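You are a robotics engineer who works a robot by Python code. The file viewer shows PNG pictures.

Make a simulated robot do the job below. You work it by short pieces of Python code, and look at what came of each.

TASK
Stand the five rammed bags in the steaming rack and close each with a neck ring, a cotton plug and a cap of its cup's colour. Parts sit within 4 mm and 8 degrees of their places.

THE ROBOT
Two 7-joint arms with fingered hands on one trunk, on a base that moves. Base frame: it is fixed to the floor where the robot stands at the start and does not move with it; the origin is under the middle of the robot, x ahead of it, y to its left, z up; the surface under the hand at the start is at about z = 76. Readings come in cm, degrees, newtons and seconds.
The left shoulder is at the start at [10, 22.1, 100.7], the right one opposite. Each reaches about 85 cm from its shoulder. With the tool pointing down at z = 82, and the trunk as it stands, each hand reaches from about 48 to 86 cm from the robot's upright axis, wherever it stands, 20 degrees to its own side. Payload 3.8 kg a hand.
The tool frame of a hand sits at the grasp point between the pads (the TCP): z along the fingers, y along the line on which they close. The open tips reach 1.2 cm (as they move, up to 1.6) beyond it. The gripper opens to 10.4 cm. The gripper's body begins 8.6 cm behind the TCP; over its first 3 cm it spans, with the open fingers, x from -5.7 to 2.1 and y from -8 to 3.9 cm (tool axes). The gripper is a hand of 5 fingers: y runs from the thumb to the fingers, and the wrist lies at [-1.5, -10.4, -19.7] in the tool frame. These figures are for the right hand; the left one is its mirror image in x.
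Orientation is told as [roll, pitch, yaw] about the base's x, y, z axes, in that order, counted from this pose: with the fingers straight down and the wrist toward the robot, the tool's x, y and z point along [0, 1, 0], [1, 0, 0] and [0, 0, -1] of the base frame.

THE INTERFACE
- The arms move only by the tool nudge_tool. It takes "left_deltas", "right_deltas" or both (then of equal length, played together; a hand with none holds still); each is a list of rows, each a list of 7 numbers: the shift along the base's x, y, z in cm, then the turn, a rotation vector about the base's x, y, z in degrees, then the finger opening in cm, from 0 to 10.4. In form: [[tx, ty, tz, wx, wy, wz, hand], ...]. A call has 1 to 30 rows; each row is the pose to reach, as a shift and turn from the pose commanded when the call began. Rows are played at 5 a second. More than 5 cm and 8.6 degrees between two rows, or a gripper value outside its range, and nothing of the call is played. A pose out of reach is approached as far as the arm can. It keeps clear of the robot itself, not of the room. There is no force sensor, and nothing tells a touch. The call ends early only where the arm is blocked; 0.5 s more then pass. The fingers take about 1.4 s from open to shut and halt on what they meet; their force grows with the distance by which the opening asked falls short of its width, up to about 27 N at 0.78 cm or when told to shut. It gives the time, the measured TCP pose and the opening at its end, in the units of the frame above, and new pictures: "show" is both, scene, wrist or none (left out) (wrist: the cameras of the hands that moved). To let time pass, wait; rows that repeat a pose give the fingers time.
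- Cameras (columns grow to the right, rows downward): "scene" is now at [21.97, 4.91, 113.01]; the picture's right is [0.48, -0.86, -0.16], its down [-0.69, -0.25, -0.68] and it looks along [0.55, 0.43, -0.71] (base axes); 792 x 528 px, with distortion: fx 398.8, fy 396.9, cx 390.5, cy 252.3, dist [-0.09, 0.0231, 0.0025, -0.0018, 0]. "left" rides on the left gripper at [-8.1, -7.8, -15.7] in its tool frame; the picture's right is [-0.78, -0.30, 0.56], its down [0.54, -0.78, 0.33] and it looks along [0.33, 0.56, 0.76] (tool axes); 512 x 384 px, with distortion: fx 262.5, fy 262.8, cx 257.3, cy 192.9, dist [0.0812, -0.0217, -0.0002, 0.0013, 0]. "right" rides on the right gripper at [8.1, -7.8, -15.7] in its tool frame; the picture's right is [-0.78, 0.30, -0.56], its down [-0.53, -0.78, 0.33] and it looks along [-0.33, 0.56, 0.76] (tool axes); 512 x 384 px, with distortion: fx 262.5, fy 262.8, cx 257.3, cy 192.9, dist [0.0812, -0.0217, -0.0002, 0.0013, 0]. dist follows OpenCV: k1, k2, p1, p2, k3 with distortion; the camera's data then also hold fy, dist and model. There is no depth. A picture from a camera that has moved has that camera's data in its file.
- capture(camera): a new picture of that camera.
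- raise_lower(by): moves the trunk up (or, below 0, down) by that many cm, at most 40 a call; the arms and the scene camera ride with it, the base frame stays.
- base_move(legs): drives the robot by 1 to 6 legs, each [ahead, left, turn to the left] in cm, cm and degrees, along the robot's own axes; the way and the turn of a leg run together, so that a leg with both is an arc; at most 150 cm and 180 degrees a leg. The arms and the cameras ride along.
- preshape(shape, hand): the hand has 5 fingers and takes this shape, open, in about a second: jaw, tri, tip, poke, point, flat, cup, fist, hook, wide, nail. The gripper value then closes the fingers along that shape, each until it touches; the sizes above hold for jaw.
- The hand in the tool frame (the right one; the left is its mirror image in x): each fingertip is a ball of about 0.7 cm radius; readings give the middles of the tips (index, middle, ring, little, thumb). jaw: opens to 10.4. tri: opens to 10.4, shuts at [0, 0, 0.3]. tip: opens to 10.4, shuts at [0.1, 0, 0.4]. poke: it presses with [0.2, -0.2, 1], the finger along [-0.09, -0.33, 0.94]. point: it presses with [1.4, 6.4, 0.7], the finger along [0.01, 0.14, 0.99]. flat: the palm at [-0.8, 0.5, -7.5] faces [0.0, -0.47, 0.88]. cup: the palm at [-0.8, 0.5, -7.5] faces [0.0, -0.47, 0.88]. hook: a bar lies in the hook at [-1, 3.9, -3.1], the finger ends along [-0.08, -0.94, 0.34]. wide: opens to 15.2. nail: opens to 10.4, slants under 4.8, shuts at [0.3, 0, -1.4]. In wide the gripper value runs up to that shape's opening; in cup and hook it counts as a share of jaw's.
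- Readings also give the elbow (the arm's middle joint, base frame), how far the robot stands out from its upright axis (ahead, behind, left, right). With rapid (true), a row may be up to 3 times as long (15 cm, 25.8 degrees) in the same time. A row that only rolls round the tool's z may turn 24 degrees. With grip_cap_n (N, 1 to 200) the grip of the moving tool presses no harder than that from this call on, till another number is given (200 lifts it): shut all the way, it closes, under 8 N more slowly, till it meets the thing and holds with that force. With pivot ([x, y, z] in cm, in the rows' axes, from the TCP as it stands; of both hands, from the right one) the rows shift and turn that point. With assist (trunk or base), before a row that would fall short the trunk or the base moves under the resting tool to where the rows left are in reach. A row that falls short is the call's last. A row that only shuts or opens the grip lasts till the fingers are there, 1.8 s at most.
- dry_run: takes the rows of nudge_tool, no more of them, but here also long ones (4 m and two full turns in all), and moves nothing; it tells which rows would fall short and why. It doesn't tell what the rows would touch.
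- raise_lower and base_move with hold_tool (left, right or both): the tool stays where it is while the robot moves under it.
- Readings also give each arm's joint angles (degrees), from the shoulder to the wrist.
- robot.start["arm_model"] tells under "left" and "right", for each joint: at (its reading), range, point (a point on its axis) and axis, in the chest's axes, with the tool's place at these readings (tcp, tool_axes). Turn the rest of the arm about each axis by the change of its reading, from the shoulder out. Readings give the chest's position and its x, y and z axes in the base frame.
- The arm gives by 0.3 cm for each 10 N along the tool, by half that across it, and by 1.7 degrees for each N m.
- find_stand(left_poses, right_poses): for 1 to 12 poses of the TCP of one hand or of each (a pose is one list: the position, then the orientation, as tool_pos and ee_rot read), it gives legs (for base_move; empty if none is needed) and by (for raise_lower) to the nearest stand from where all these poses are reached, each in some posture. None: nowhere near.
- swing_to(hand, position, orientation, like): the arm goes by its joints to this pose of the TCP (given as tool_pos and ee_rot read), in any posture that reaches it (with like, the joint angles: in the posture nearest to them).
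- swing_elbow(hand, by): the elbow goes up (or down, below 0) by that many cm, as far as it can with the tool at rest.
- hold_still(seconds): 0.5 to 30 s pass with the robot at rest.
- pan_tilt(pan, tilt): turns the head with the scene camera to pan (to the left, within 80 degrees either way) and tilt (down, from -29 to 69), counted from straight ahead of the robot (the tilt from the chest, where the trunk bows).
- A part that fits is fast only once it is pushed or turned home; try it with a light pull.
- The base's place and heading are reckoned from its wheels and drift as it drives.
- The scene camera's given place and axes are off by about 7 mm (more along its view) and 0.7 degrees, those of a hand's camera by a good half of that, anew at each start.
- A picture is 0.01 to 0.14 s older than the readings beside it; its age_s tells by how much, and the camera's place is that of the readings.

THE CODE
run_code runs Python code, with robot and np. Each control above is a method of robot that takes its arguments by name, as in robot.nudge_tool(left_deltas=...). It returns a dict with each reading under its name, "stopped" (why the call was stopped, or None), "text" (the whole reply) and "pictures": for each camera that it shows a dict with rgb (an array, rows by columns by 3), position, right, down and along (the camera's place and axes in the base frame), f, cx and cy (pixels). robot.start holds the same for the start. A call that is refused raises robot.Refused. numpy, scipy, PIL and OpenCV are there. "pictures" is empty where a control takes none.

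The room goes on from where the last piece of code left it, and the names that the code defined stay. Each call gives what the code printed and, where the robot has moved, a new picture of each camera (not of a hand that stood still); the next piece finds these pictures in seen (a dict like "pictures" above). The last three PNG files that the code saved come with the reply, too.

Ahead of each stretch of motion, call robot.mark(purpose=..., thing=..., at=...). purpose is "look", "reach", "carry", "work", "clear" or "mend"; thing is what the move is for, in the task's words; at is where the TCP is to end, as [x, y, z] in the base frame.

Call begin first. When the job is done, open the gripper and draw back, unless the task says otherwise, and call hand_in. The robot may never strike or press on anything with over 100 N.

Request:
begin()

```text
The code runs in /workdir/runs/start0.
time: 0.0
left_tool_pos: [36.28, 47.25, 109.05]
left_ee_rot: [0.1, 0.0, 0.0]
left_finger_gap: 10.34
left_shape: jaw
left_fingertips: [[-0.61, 5.83, 0.38], [1.11, 5.89, 0.38], [2.88, 6.05, 0.01], [4.34, 5.75, -1.95], [-0.03, -5.87, 0.17]]
left_joint angles: [5.8, 82.7, 74.7, 106.7, 92.7, -115.2, 10.7]
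left_elbow: [10.58, 51.18, 99.77]
right_tool_pos: [46.56, -0.54, 98.45]
right_ee_rot: [0.0, 0.1, 0.0]
right_finger_gap: 10.35
right_shape: jaw
right_fingertips: [[0.6, 5.79, 0.33], [-1.12, 5.89, 0.46], [-2.79, 5.97, 0.04], [-4.35, 5.72, -1.89], [0.01, -5.93, 0.16]]
right_joint angles: [113.2, 24.5, -62.8, 117.6, -111.9, 113.1, -98.5]
right_elbow: [37.52, -31.85, 104.14]
trunk travel left (down, up): [-10.4, 35.2]
robot x, y, heading: [-0.07, -0.04, 0.2]
stands out: [54.1, 31.6, 57.1, 38.0]
chest position: [6.19, 0.03, 101.86]
chest axes: [[0.9484, 0.0, -0.317], [0.0, 1.0, -0.0001], [0.317, 0.0001, 0.9484]]
head pan, tilt: [30.2, 30.2]
at 0 s; pictures: scene, right, left
```

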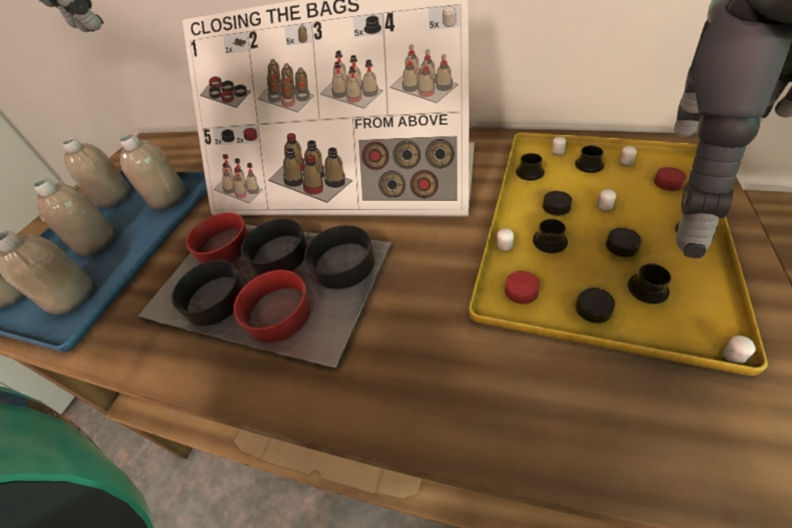

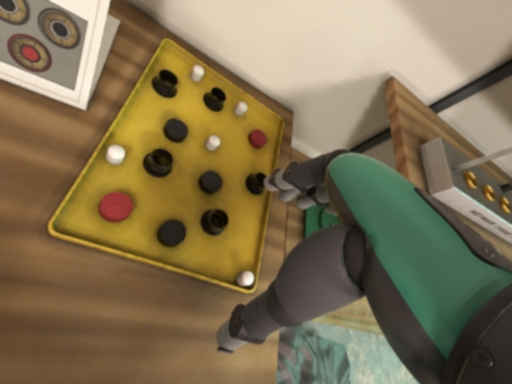

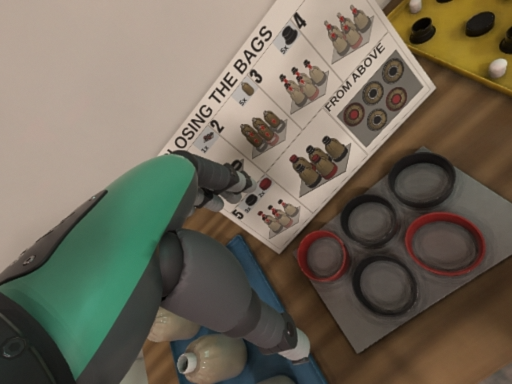

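```python
from PIL import Image
import cv2, json
st=robot.start
print(st.keys())
for k,v in st['pictures'].items():
    print(k,{a:b for a,b in v.items() if a!='rgb'})
print(st['arm_model'])
def save(rgb,name,box=None,s=1):
    im=Image.fromarray(np.asarray(rgb).astype(np.uint8))
    if box: im=im.crop(box)
    im=im.resize((int(im.width*s),int(im.height*s)),Image.BICUBIC)
    im.save(name)
P=st['pictures']
save(P['scene']['rgb'],'a.png',(170,0,490,225),4)
save(P['scene']['rgb'],'b.png',(0,100,410,380),3.5)
save(P['scene']['rgb'],'c.png',(460,110,790,390),4)
```

```text
dict_keys(['stopped', 'text', 'time', 'left_tool_pos', 'left_ee_rot', 'left_finger_gap', 'left_shape', 'left_fingertips', 'left_joint angles', 'left_elbow', 'right_tool_pos', 'right_ee_rot', 'right_finger_gap', 'right_shape', 'right_fingertips', 'right_joint angles', 'right_elbow', 'trunk travel left (down, up)', 'robot x, y, heading', 'stands out', 'chest position', 'chest axes', 'head pan, tilt', 'pictures', 'arm_model'])
scene {'position': array([ 21.97,   4.91, 113.01]), 'right': array([ 0.477 , -0.8643, -0.1593]), 'down': array([-0.6861, -0.2529, -0.6822]), 'along': array([ 0.5493,  0.4347, -0.7136]), 'f': 398.8, 'cx': 390.5, 'cy': 252.3, 'fy': 396.9, 'dist': array([-0.09  ,  0.0231,  0.0025, -0.0018,  0.    ]), 'model': 'radial', 'age_s': 0.03}
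right {'position': array([ 38.59,   7.66, 114.14]), 'right': array([ 0.2962, -0.775 ,  0.5582]), 'down': array([-0.7765, -0.5357, -0.3317]), 'along': array([ 0.5562, -0.3351, -0.7604]), 'f': 262.5, 'cx': 257.3, 'cy': 192.9, 'fy': 262.8, 'dist': array([ 0.0812, -0.0217, -0.0002,  0.0013,  0.    ]), 'model': 'radial', 'age_s': 0.025}
left {'position': array([ 28.49,  39.28, 124.67]), 'right': array([-0.2958, -0.7772, -0.5554]), 'down': array([-0.7773,  0.5338, -0.3329]), 'along': array([ 0.5552,  0.3332, -0.762 ]), 'f': 262.5, 'cx': 257.3, 'cy': 192.9, 'fy': 262.8, 'dist': array([ 0.0812, -0.0217, -0.0002,  0.0013,  0.    ]), 'model': 'radial', 'age_s': 0.021}
{'left': {'at': [5.84, 82.75, 74.75, 106.66, 92.69, -115.17, 10.67], 'range': [[-66.0, 170.0], [-23.0, 147.0], [-147.0, 147.0], [2.0, 144.0], [-164.0, 164.0], [-115.0, 115.0], [-172.0, 172.0]], 'point': [[3.96, 15.2, 0.02], [3.96, 22.1, 0.02], [4.08, 30.79, -1.08], [4.82, 51.43, -0.75], [6.61, 52.58, 9.95], [10.03, 48.84, 31.67], [14.57, 48.84, 28.55]], 'axis': [[0.0, -1.0, -0.0001], [0.9948, 0.0, 0.102], [-0.0128, -0.992, 0.1254], [0.9864, -0.0332, -0.1612], [-0.1535, 0.1678, -0.9738], [-0.1056, -0.9826, -0.1526], [-0.8239, 0.0005, 0.5667]], 'slides': [False, False, False, False, False, False, False], 'tcp': [26.19, 47.33, 16.27], 'tool_axes': [[0.0007, 1.0, 0.0001], [0.9484, -0.0007, 0.317], [0.317, -0.0001, -0.9484]]}, 'right': {'at': [113.2, 24.55, -62.78, 117.64, -111.85, 113.15, -98.53], 'range': [[-66.0, 170.0], [-23.0, 147.0], [-147.0, 147.0], [2.0, 144.0], [-164.0, 164.0], [-115.0, 115.0], [-172.0, 172.0]], 'point': [[3.96, -15.22, 0.02], [3.96, -22.12, 0.02], [11.29, -25.76, 3.16], [28.85, -31.86, 12.16], [28.67, -22.3, 17.39], [23.16, -2.02, 24.87], [27.7, -2.02, 21.75]], 'axis': [[0.0, -1.0, -0.0001], [0.3942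, 0.0001, -0.919], [0.836, -0.4155, 0.3585], [-0.5252, -0.4162, 0.7423], [-0.2467, 0.9092, 0.3352], [-0.5604, 0.1483, -0.8148], [0.8239, 0.0002, -0.5667]], 'slides': [False, False, False, False, False, False, False], 'tcp': [39.32, -0.52, 9.47], 'tool_axes': [[-0.0001, 1.0, 0.0002], [0.9484, 0.0, 0.317], [0.317, 0.0002, -0.9484]]}}
at 0 s; pictures: a.png, b.png, c.png
```

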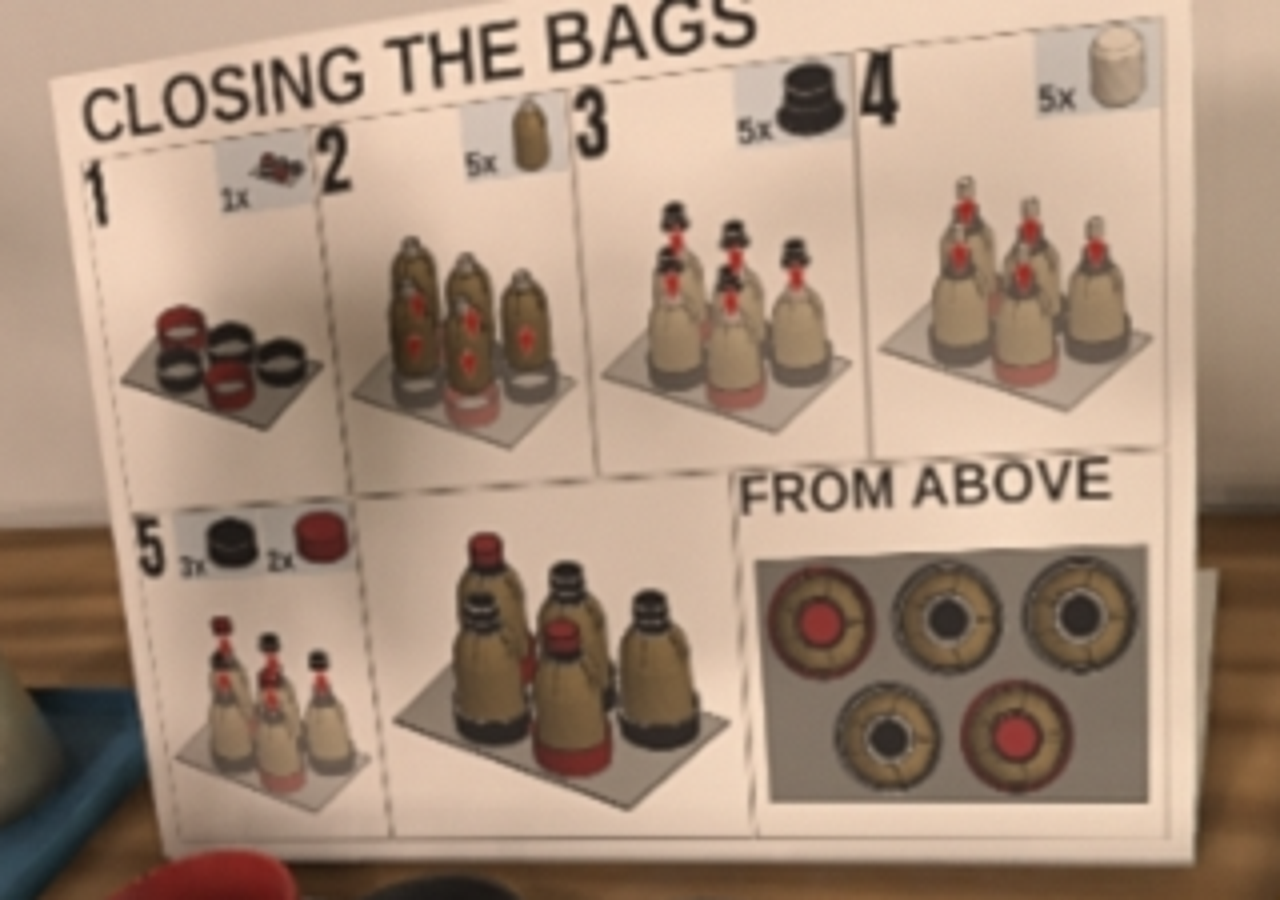

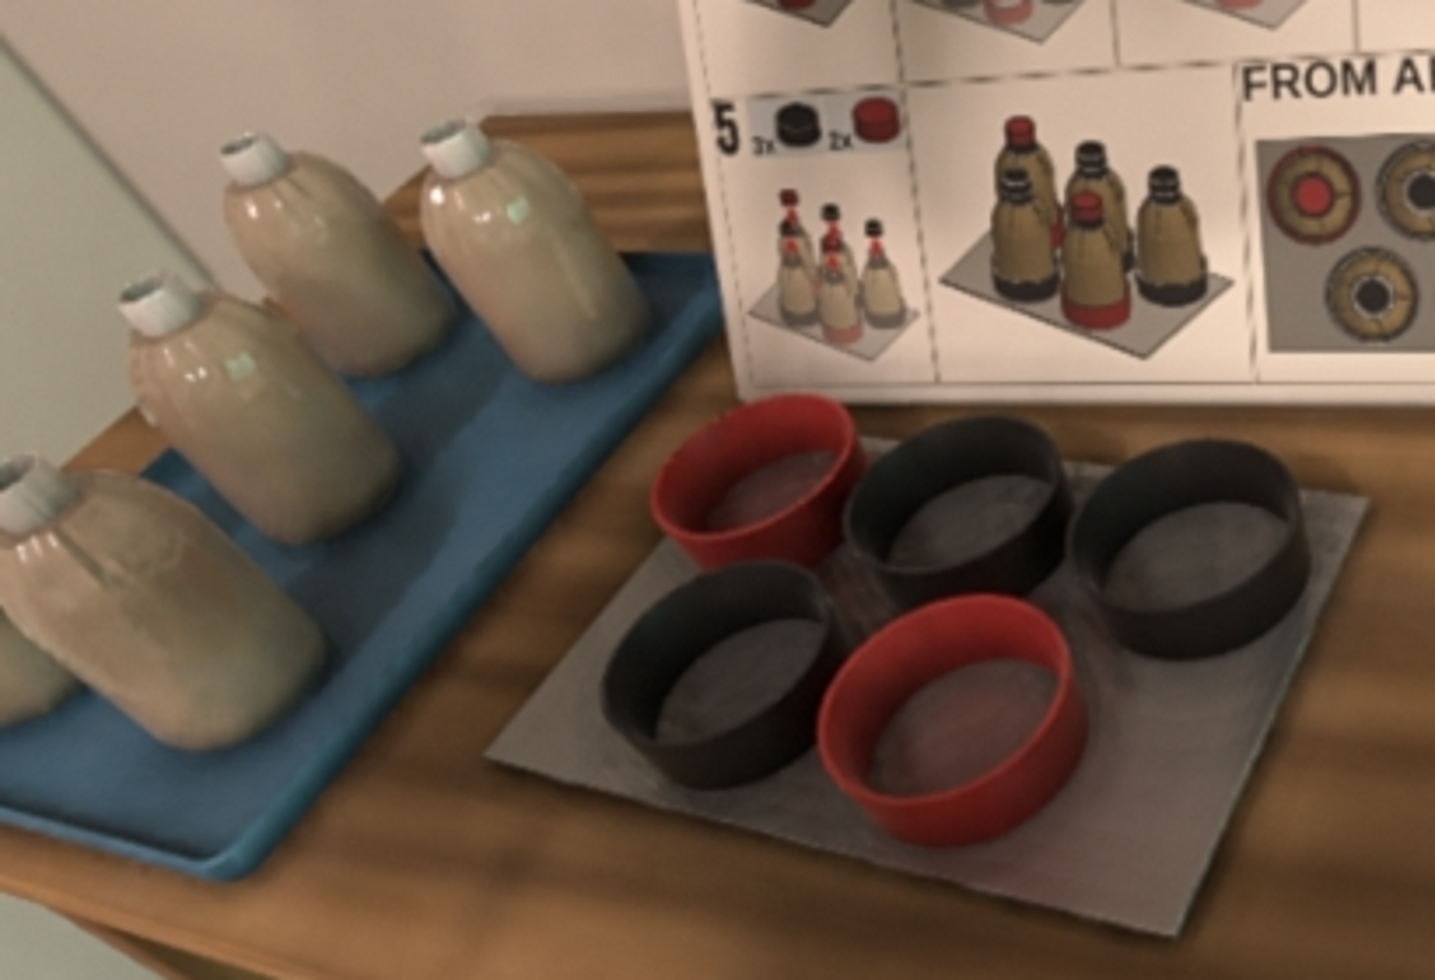

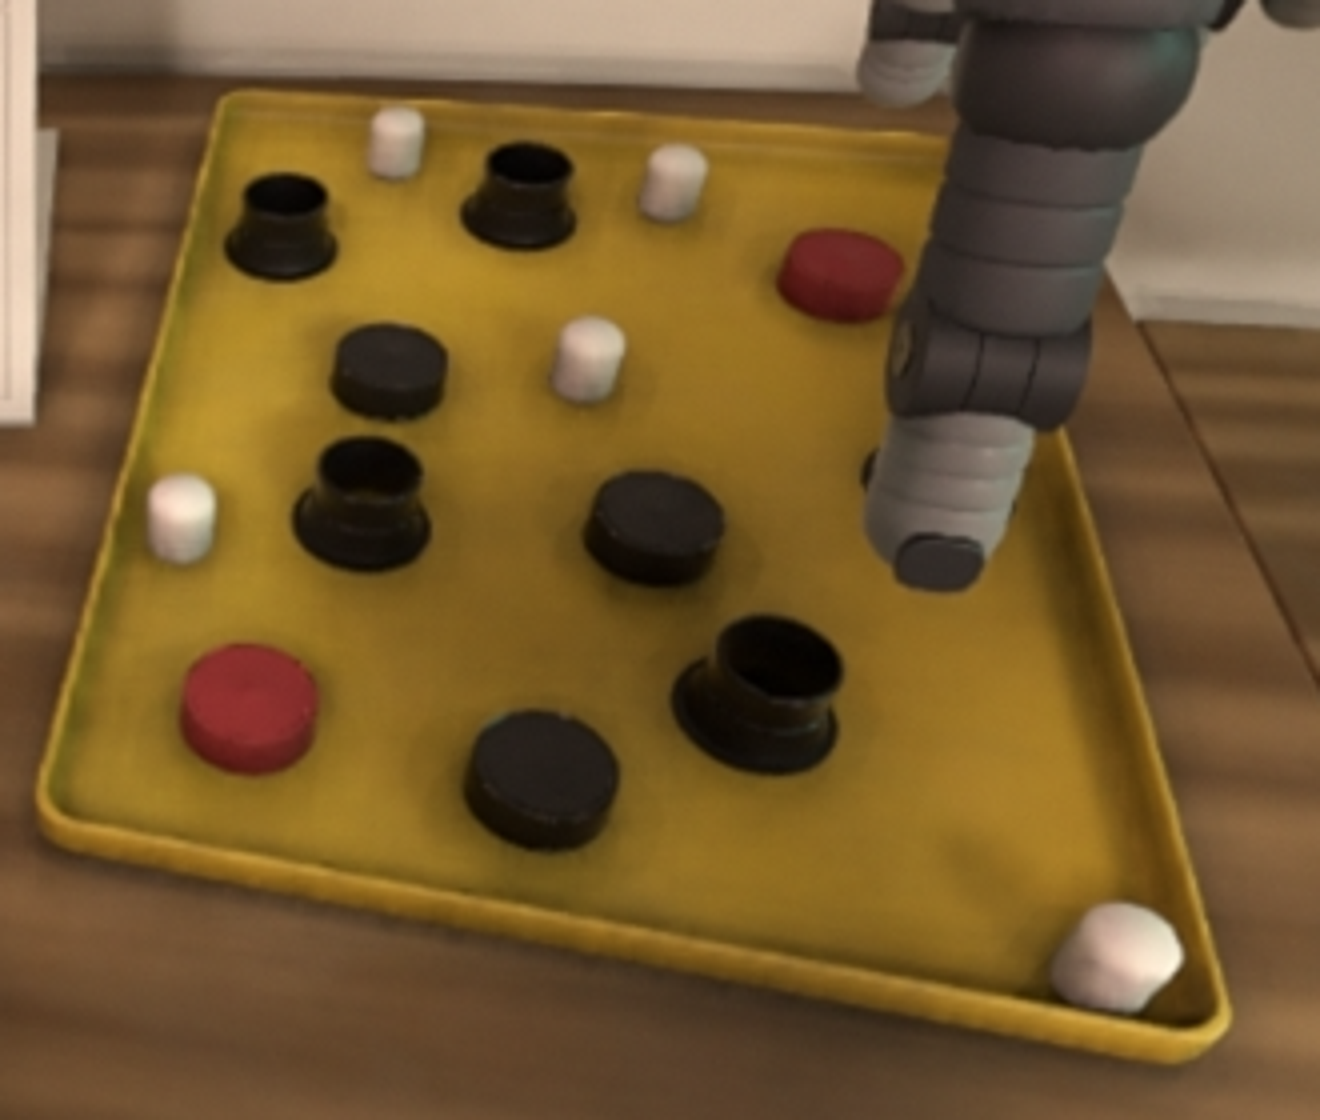

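```python
from scipy.spatial.transform import Rotation as Rot
from scipy.optimize import least_squares
from PIL import ImageDraw
def Kof(p): return np.array([[p['f'],0,p['cx']],[0,p.get('fy',p['f']),p['cy']],[0,0,1.]])
def Rof(p):
    R=np.array([p['right'],p['down'],p['along']],float)
    U,_,Vt=np.linalg.svd(R); return U@Vt
def ray(p,u,v):
    xy=cv2.undistortPointsIter(np.array([[[u,v]]],float),Kof(p),np.array(p['dist'],float),None,None,(cv2.TERM_CRITERIA_COUNT|cv2.TERM_CRITERIA_EPS,50,1e-9))[0,0]
    d=Rof(p).T@np.array([xy[0],xy[1],1.]); return np.array(p['position'],float),d/np.linalg.norm(d)
def proj(p,X):
    X=np.atleast_2d(np.array(X,float))
    c=(X-np.array(p['position']))@Rof(p).T
    x=c[:,0]/c[:,2];y=c[:,1]/c[:,2]
    k1,k2,p1,p2,k3=p['dist']; r2=x*x+y*y
    f=1+k1*r2+k2*r2**2+k3*r2**3
    xd=x*f+2*p1*x*y+p2*(r2+2*x*x); yd=y*f+p1*(r2+2*y*y)+2*p2*x*y
    return np.stack([p['f']*xd+p['cx'],p.get('fy',p['f'])*yd+p['cy']],1)
def onz(p,u,v,z):
    o,d=ray(p,u,v); return o+d*(z-o[2])/d[2]
def tri(*obs):
    A=np.zeros((3,3));b=np.zeros(3);rs=[]
    for p,u,v in obs:
        o,d=ray(p,u,v);M=np.eye(3)-np.outer(d,d);A+=M;b+=M@o;rs.append((o,M))
    X=np.linalg.solve(A,b); return X,[round(float(np.linalg.norm(M@(X-o))),2) for o,M in rs]
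np.set_printoptions(precision=2,suppress=True,linewidth=160)
S0,R0,L0=P['scene'],P['right'],P['left']
for n,a,b in [('red cap near',(522,284),(116,205)),('black cap near',(596,302),(172,232)),('black mid',(624,239),(210,181)),('blk far',(557,200),(176,129)),('red far',(670,176),(258,138)),('plug corner',(742,346),(246,279)),('plug left',(505,235),(116,153)),('tray corner',(472,318),(50,230))]:
    print(n,tri((S0,*a),(R0,*b)))
for n,a,b in [('rack corner',(140,316),(358,353)),('red near',(272,301),(445,243)),('black r',(340,253),(421,178)),('red far',(216,234),(323,256)),('red cap near',(522,284),(600,0)),('plug left',(505,235),(499,67)),('sheet corner',(468,214),(436,88))]:
    print(n,tri((S0,*a),(L0,*b)))
for n,a in [('rack',(140,316)),('rack',(336,367)),('rack',(391,242)),('table edge',(0,356)),('table edge',(560,527)),('sheet',(212,214)),('sheet',(468,214)),('btray',(66,350)),('btray',(203,173)),('ytray',(472,318)),('ytray',(765,372)),('ytray',(516,134)),('wall',(480,128)),('wall',(140,133))]:
    print(n,onz(S0,*a,76))
save(L0['rgb'],'a.png',None,3);save(R0['rgb'],'b.png',None,3)
```

```text
red cap near (array([51.37,  9.99, 76.21]), [0.58, 0.58])
black cap near (array([51.5 ,  2.05, 76.72]), [0.62, 0.62])
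black mid (array([62.17,  0.65, 76.69]), [0.59, 0.59])
blk far (array([67.53,  9.68, 76.06]), [0.65, 0.65])
red far (array([76.53, -3.65, 77.2 ]), [0.76, 0.76])
plug corner (array([ 50.02, -10.68,  78.45]), [0.63, 0.63])
plug left (array([57.43, 13.91, 77.11]), [0.62, 0.62])
tray corner (array([45.66, 13.93, 74.94]), [0.49, 0.49])
rack corner (array([28.27, 54.42, 75.55]), [0.29, 0.29])
red near (array([36.59, 35.28, 78.62]), [0.14, 0.14])
black r (array([46.43, 32.12, 78.25]), [0.05, 0.05])
red far (array([42.69, 51.87, 78.48]), [0.18, 0.18])
red cap near (array([48.94,  9.08, 84.38]), [3.33, 3.33])
plug left (array([56.38, 14.33, 77.91]), [0.1, 0.1])
sheet corner (array([60.73, 20.77, 75.94]), [0.01, 0.01])
rack [28.47 53.74 76.  ]
rack [33.79 24.87 76.  ]
rack [52.15 28.31 76.  ]
table edge [14.85 68.87 76.  ]
table edge [29.61  0.93 76.  ]
sheet [47.77 59.93 76.  ]
sheet [60.66 20.75 76.  ]
btray [20.17 59.52 76.  ]
btray [56.27 72.02 76.  ]
ytray [44.92 14.16 76.  ]
ytray [ 49.43 -12.85  76.  ]
ytray [82.52 20.46 76.  ]
wall [82.89 27.   76.  ]
wall [ 64.46 106.02  76.  ]
at 0 s; pictures: a.png, b.png
```

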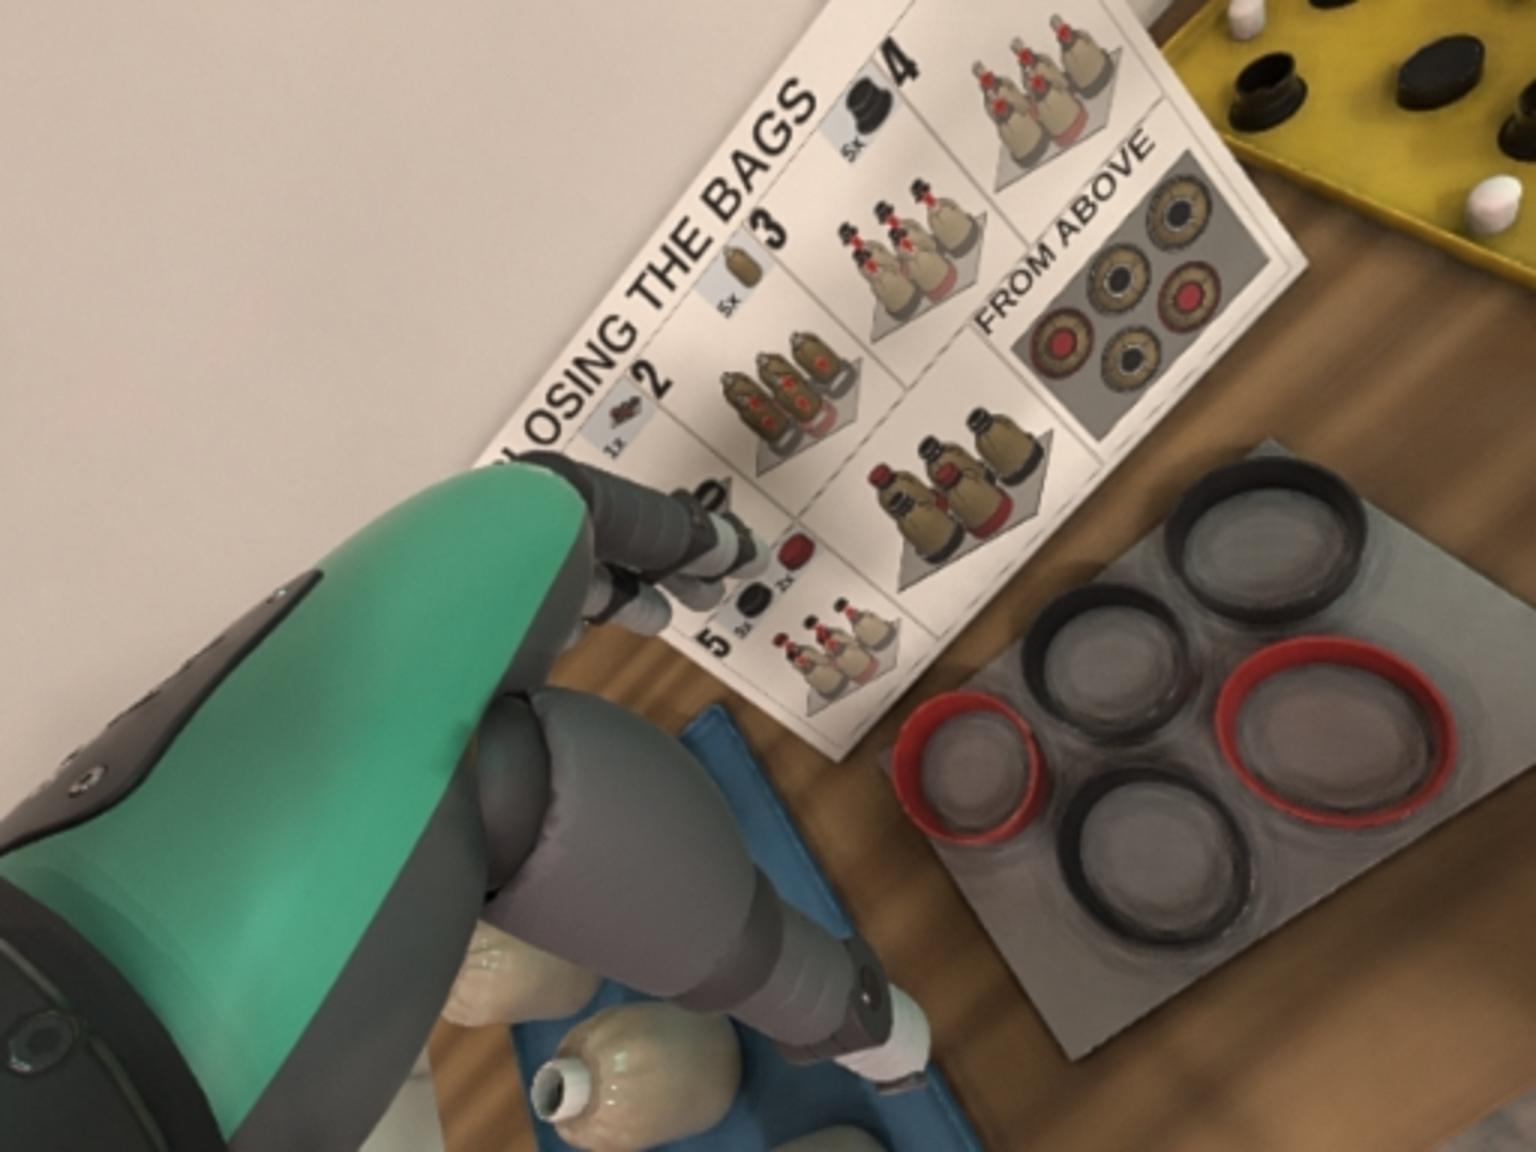

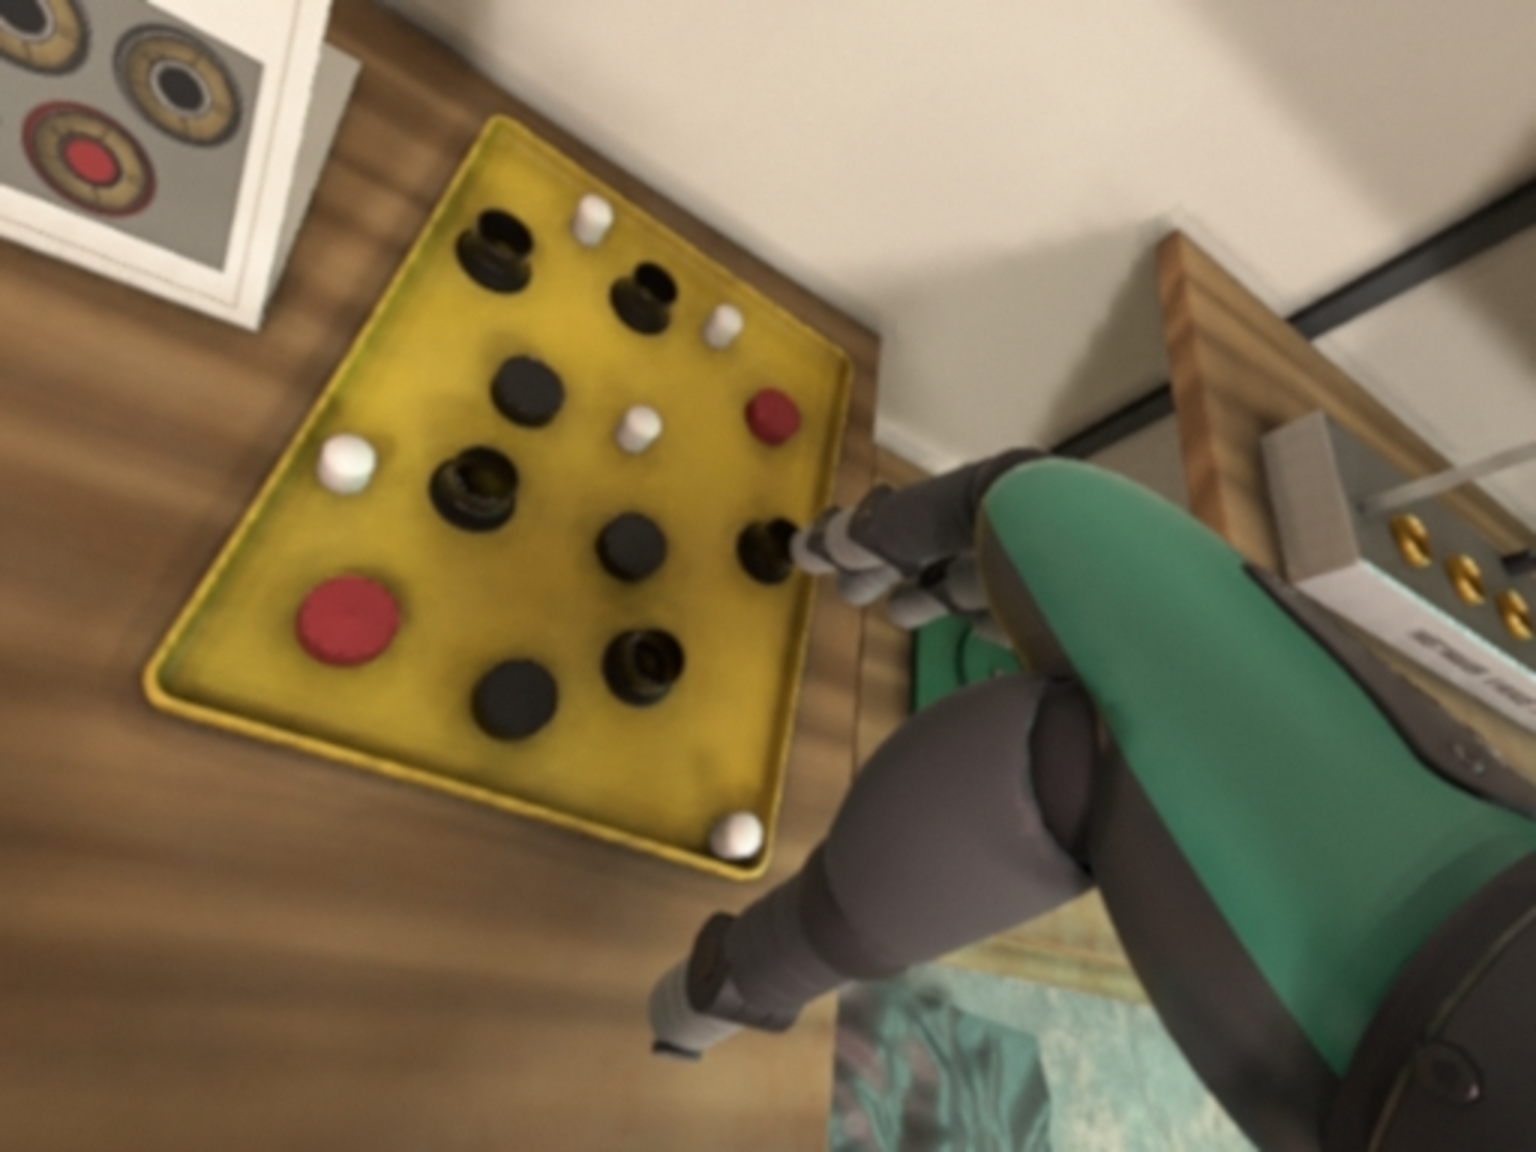

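```python
robot.mark(purpose="look",thing="the five bags and the steaming rack",at=[36.3,47.3,109.0])
r=robot.pan_tilt(pan=62,tilt=32)
print(r['text'])
S1=r['pictures']['scene']
print({a:b for a,b in S1.items() if a!='rgb'})
save(S1['rgb'],'a.png',None,2)
```

```text
time: 1.4
left_tool_pos: [36.28, 47.25, 109.05]
left_ee_rot: [0.1, 0.0, 0.0]
left_finger_gap: 10.34
left_shape: jaw
left_fingertips: [[-0.61, 5.83, 0.38], [1.11, 5.89, 0.38], [2.88, 6.05, 0.01], [4.34, 5.75, -1.95], [-0.03, -5.87, 0.17]]
left_joint angles: [5.8, 82.7, 74.7, 106.7, 92.7, -115.2, 10.7]
left_elbow: [10.58, 51.18, 99.77]
right_tool_pos: [46.56, -0.54, 98.45]
right_ee_rot: [0.0, 0.1, 0.0]
right_finger_gap: 10.35
right_shape: jaw
right_fingertips: [[0.6, 5.79, 0.33], [-1.12, 5.89, 0.46], [-2.79, 5.97, 0.04], [-4.35, 5.72, -1.89], [0.01, -5.93, 0.16]]
right_joint angles: [113.2, 24.5, -62.8, 117.6, -111.9, 113.1, -98.5]
right_elbow: [37.4, -32.05, 104.4]
trunk travel left (down, up): [-10.4, 35.2]
robot x, y, heading: [-0.07, -0.04, 0.2]
stands out: [54.1, 31.6, 57.1, 38.0]
chest position: [6.19, 0.03, 101.86]
chest axes: [[0.9484, 0.0, -0.3169], [0.0, 1.0, -0.0001], [0.3169, 0.0001, 0.9484]]
head pan, tilt: [62.0, 31.9]
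{'position': array([ 18.19,   8.54, 113.96]), 'right': array([ 0.84, -0.47, -0.28]), 'down': array([-0.5 , -0.47, -0.73]), 'along': array([ 0.21,  0.75, -0.63]), 'f': 398.8, 'cx': 390.5, 'cy': 252.3, 'fy': 396.9, 'dist': array([-0.09,  0.02,  0.  , -0.  ,  0.  ]), 'model': 'radial', 'age_s': 0.037}
at 1 s; pictures: scene, a.png
```

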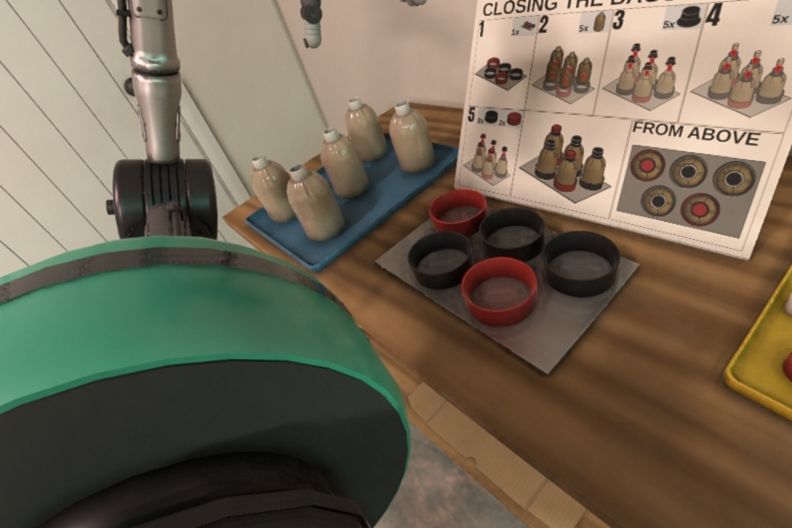

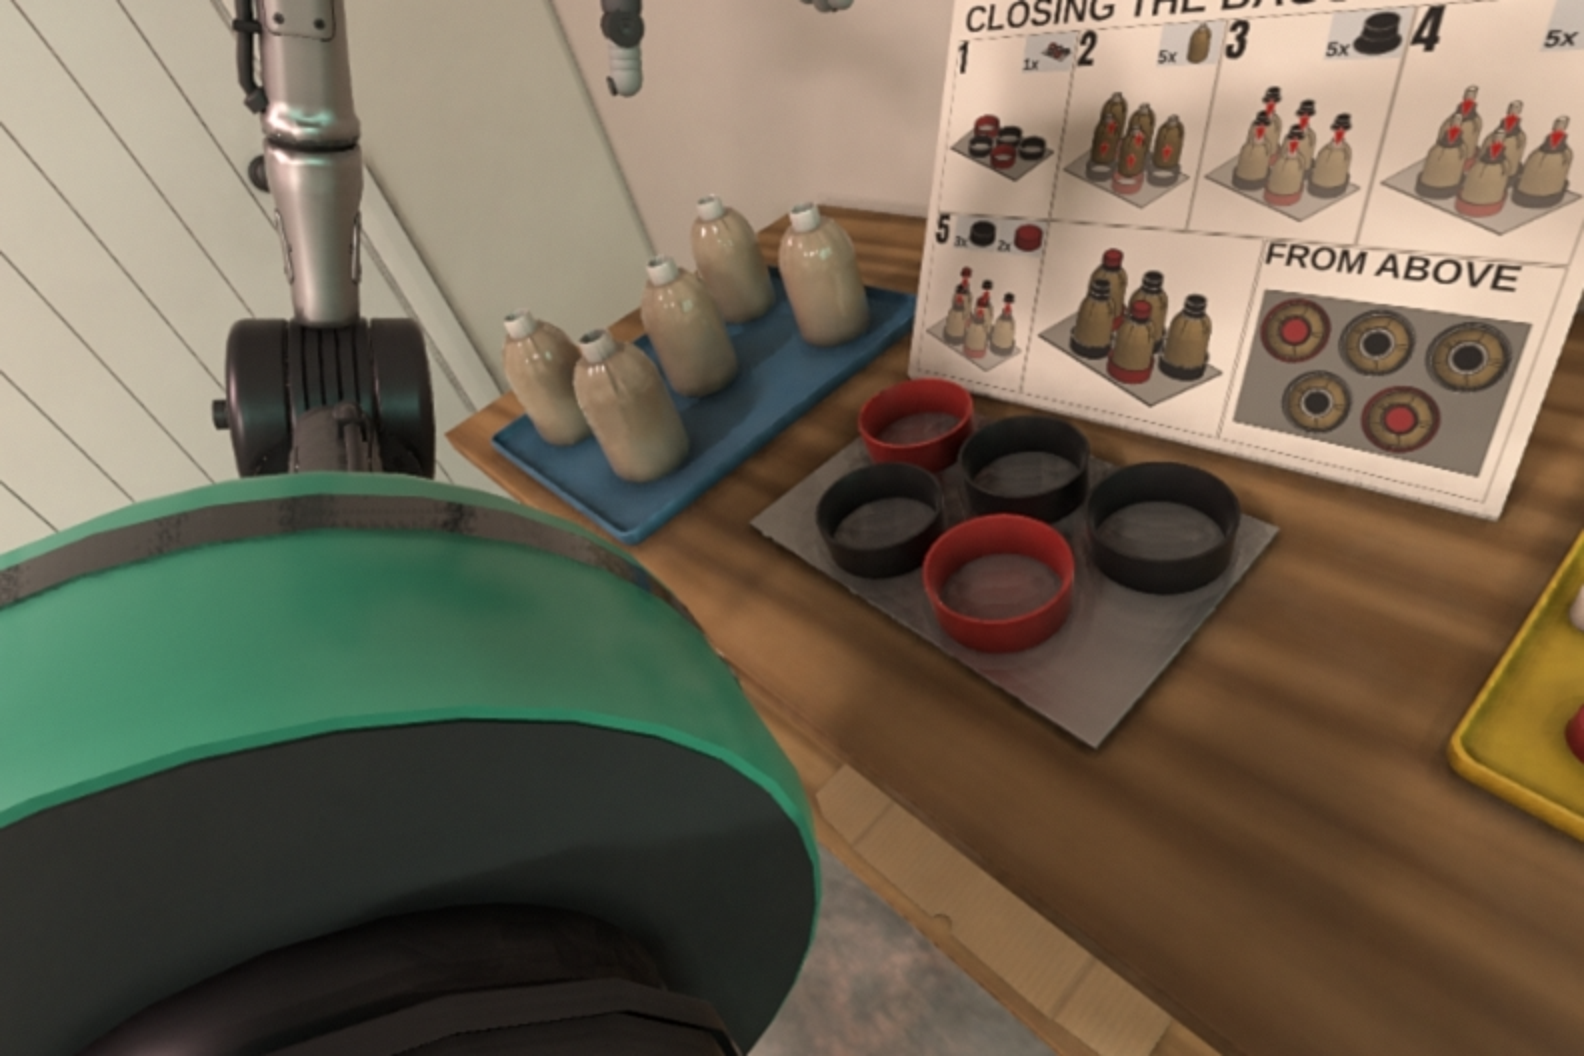

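```python
def crop(p,box,s,name,grid=10,pts=None):
    rgb=p['rgb'] if isinstance(p,dict) else p
    im=Image.fromarray(np.asarray(rgb).astype(np.uint8)).crop(box)
    im=im.resize((int(im.width*s),int(im.height*s)),Image.BICUBIC)
    d=ImageDraw.Draw(im)
    if grid:
        for u in range((box[0]//grid+1)*grid,box[2],grid):
            x=(u-box[0]+.5)*s; d.line([x,0,x,6],fill=(0,255,255)); d.text((x+2,6),str(u),fill=(0,255,255))
        for v in range((box[1]//grid+1)*grid,box[3],grid):
            y=(v-box[1]+.5)*s; d.line([0,y,6,y],fill=(0,255,255)); d.text((8,y-5),str(v),fill=(0,255,255))
    if pts is not None:
        for u,v in np.reshape(pts,(-1,2)):
            x=(u-box[0]+.5)*s;y=(v-box[1]+.5)*s; d.ellipse([x-1,y-1,x+1,y+1],fill=(0,255,0))
    if name: im.save(name)
    return im
crop(S1,(235,85,465,275),6,'a.png')
crop(L0,(130,290,300,384),8,'b.png')
crop(S0,(0,120,215,355),6,'c.png')
print(tri((S1,329,132),(S0,43,184),(L0,184,364)))
print(tri((S1,401.5,104),(S0,127,138)))
print(tri((S1,353.5,100),(S0,69,142)))
print(tri((S1,296,167),(S0,2,235)))
print('sheet top',tri((S0,182,19),(L0,157,157)))
```

```text
(array([35.3 , 78.92, 87.63]), [0.02, 0.26, 0.28])
(array([48.58, 73.73, 88.28]), [0.01, 0.01])
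(array([45.38, 89.23, 87.64]), [0.02, 0.02])
(array([26.35, 73.76, 86.72]), [0.06, 0.06])
sheet top (array([ 61.66,  63.56, 102.27]), [0.55, 0.55])
at 1 s; pictures: a.png, b.png, c.png
```

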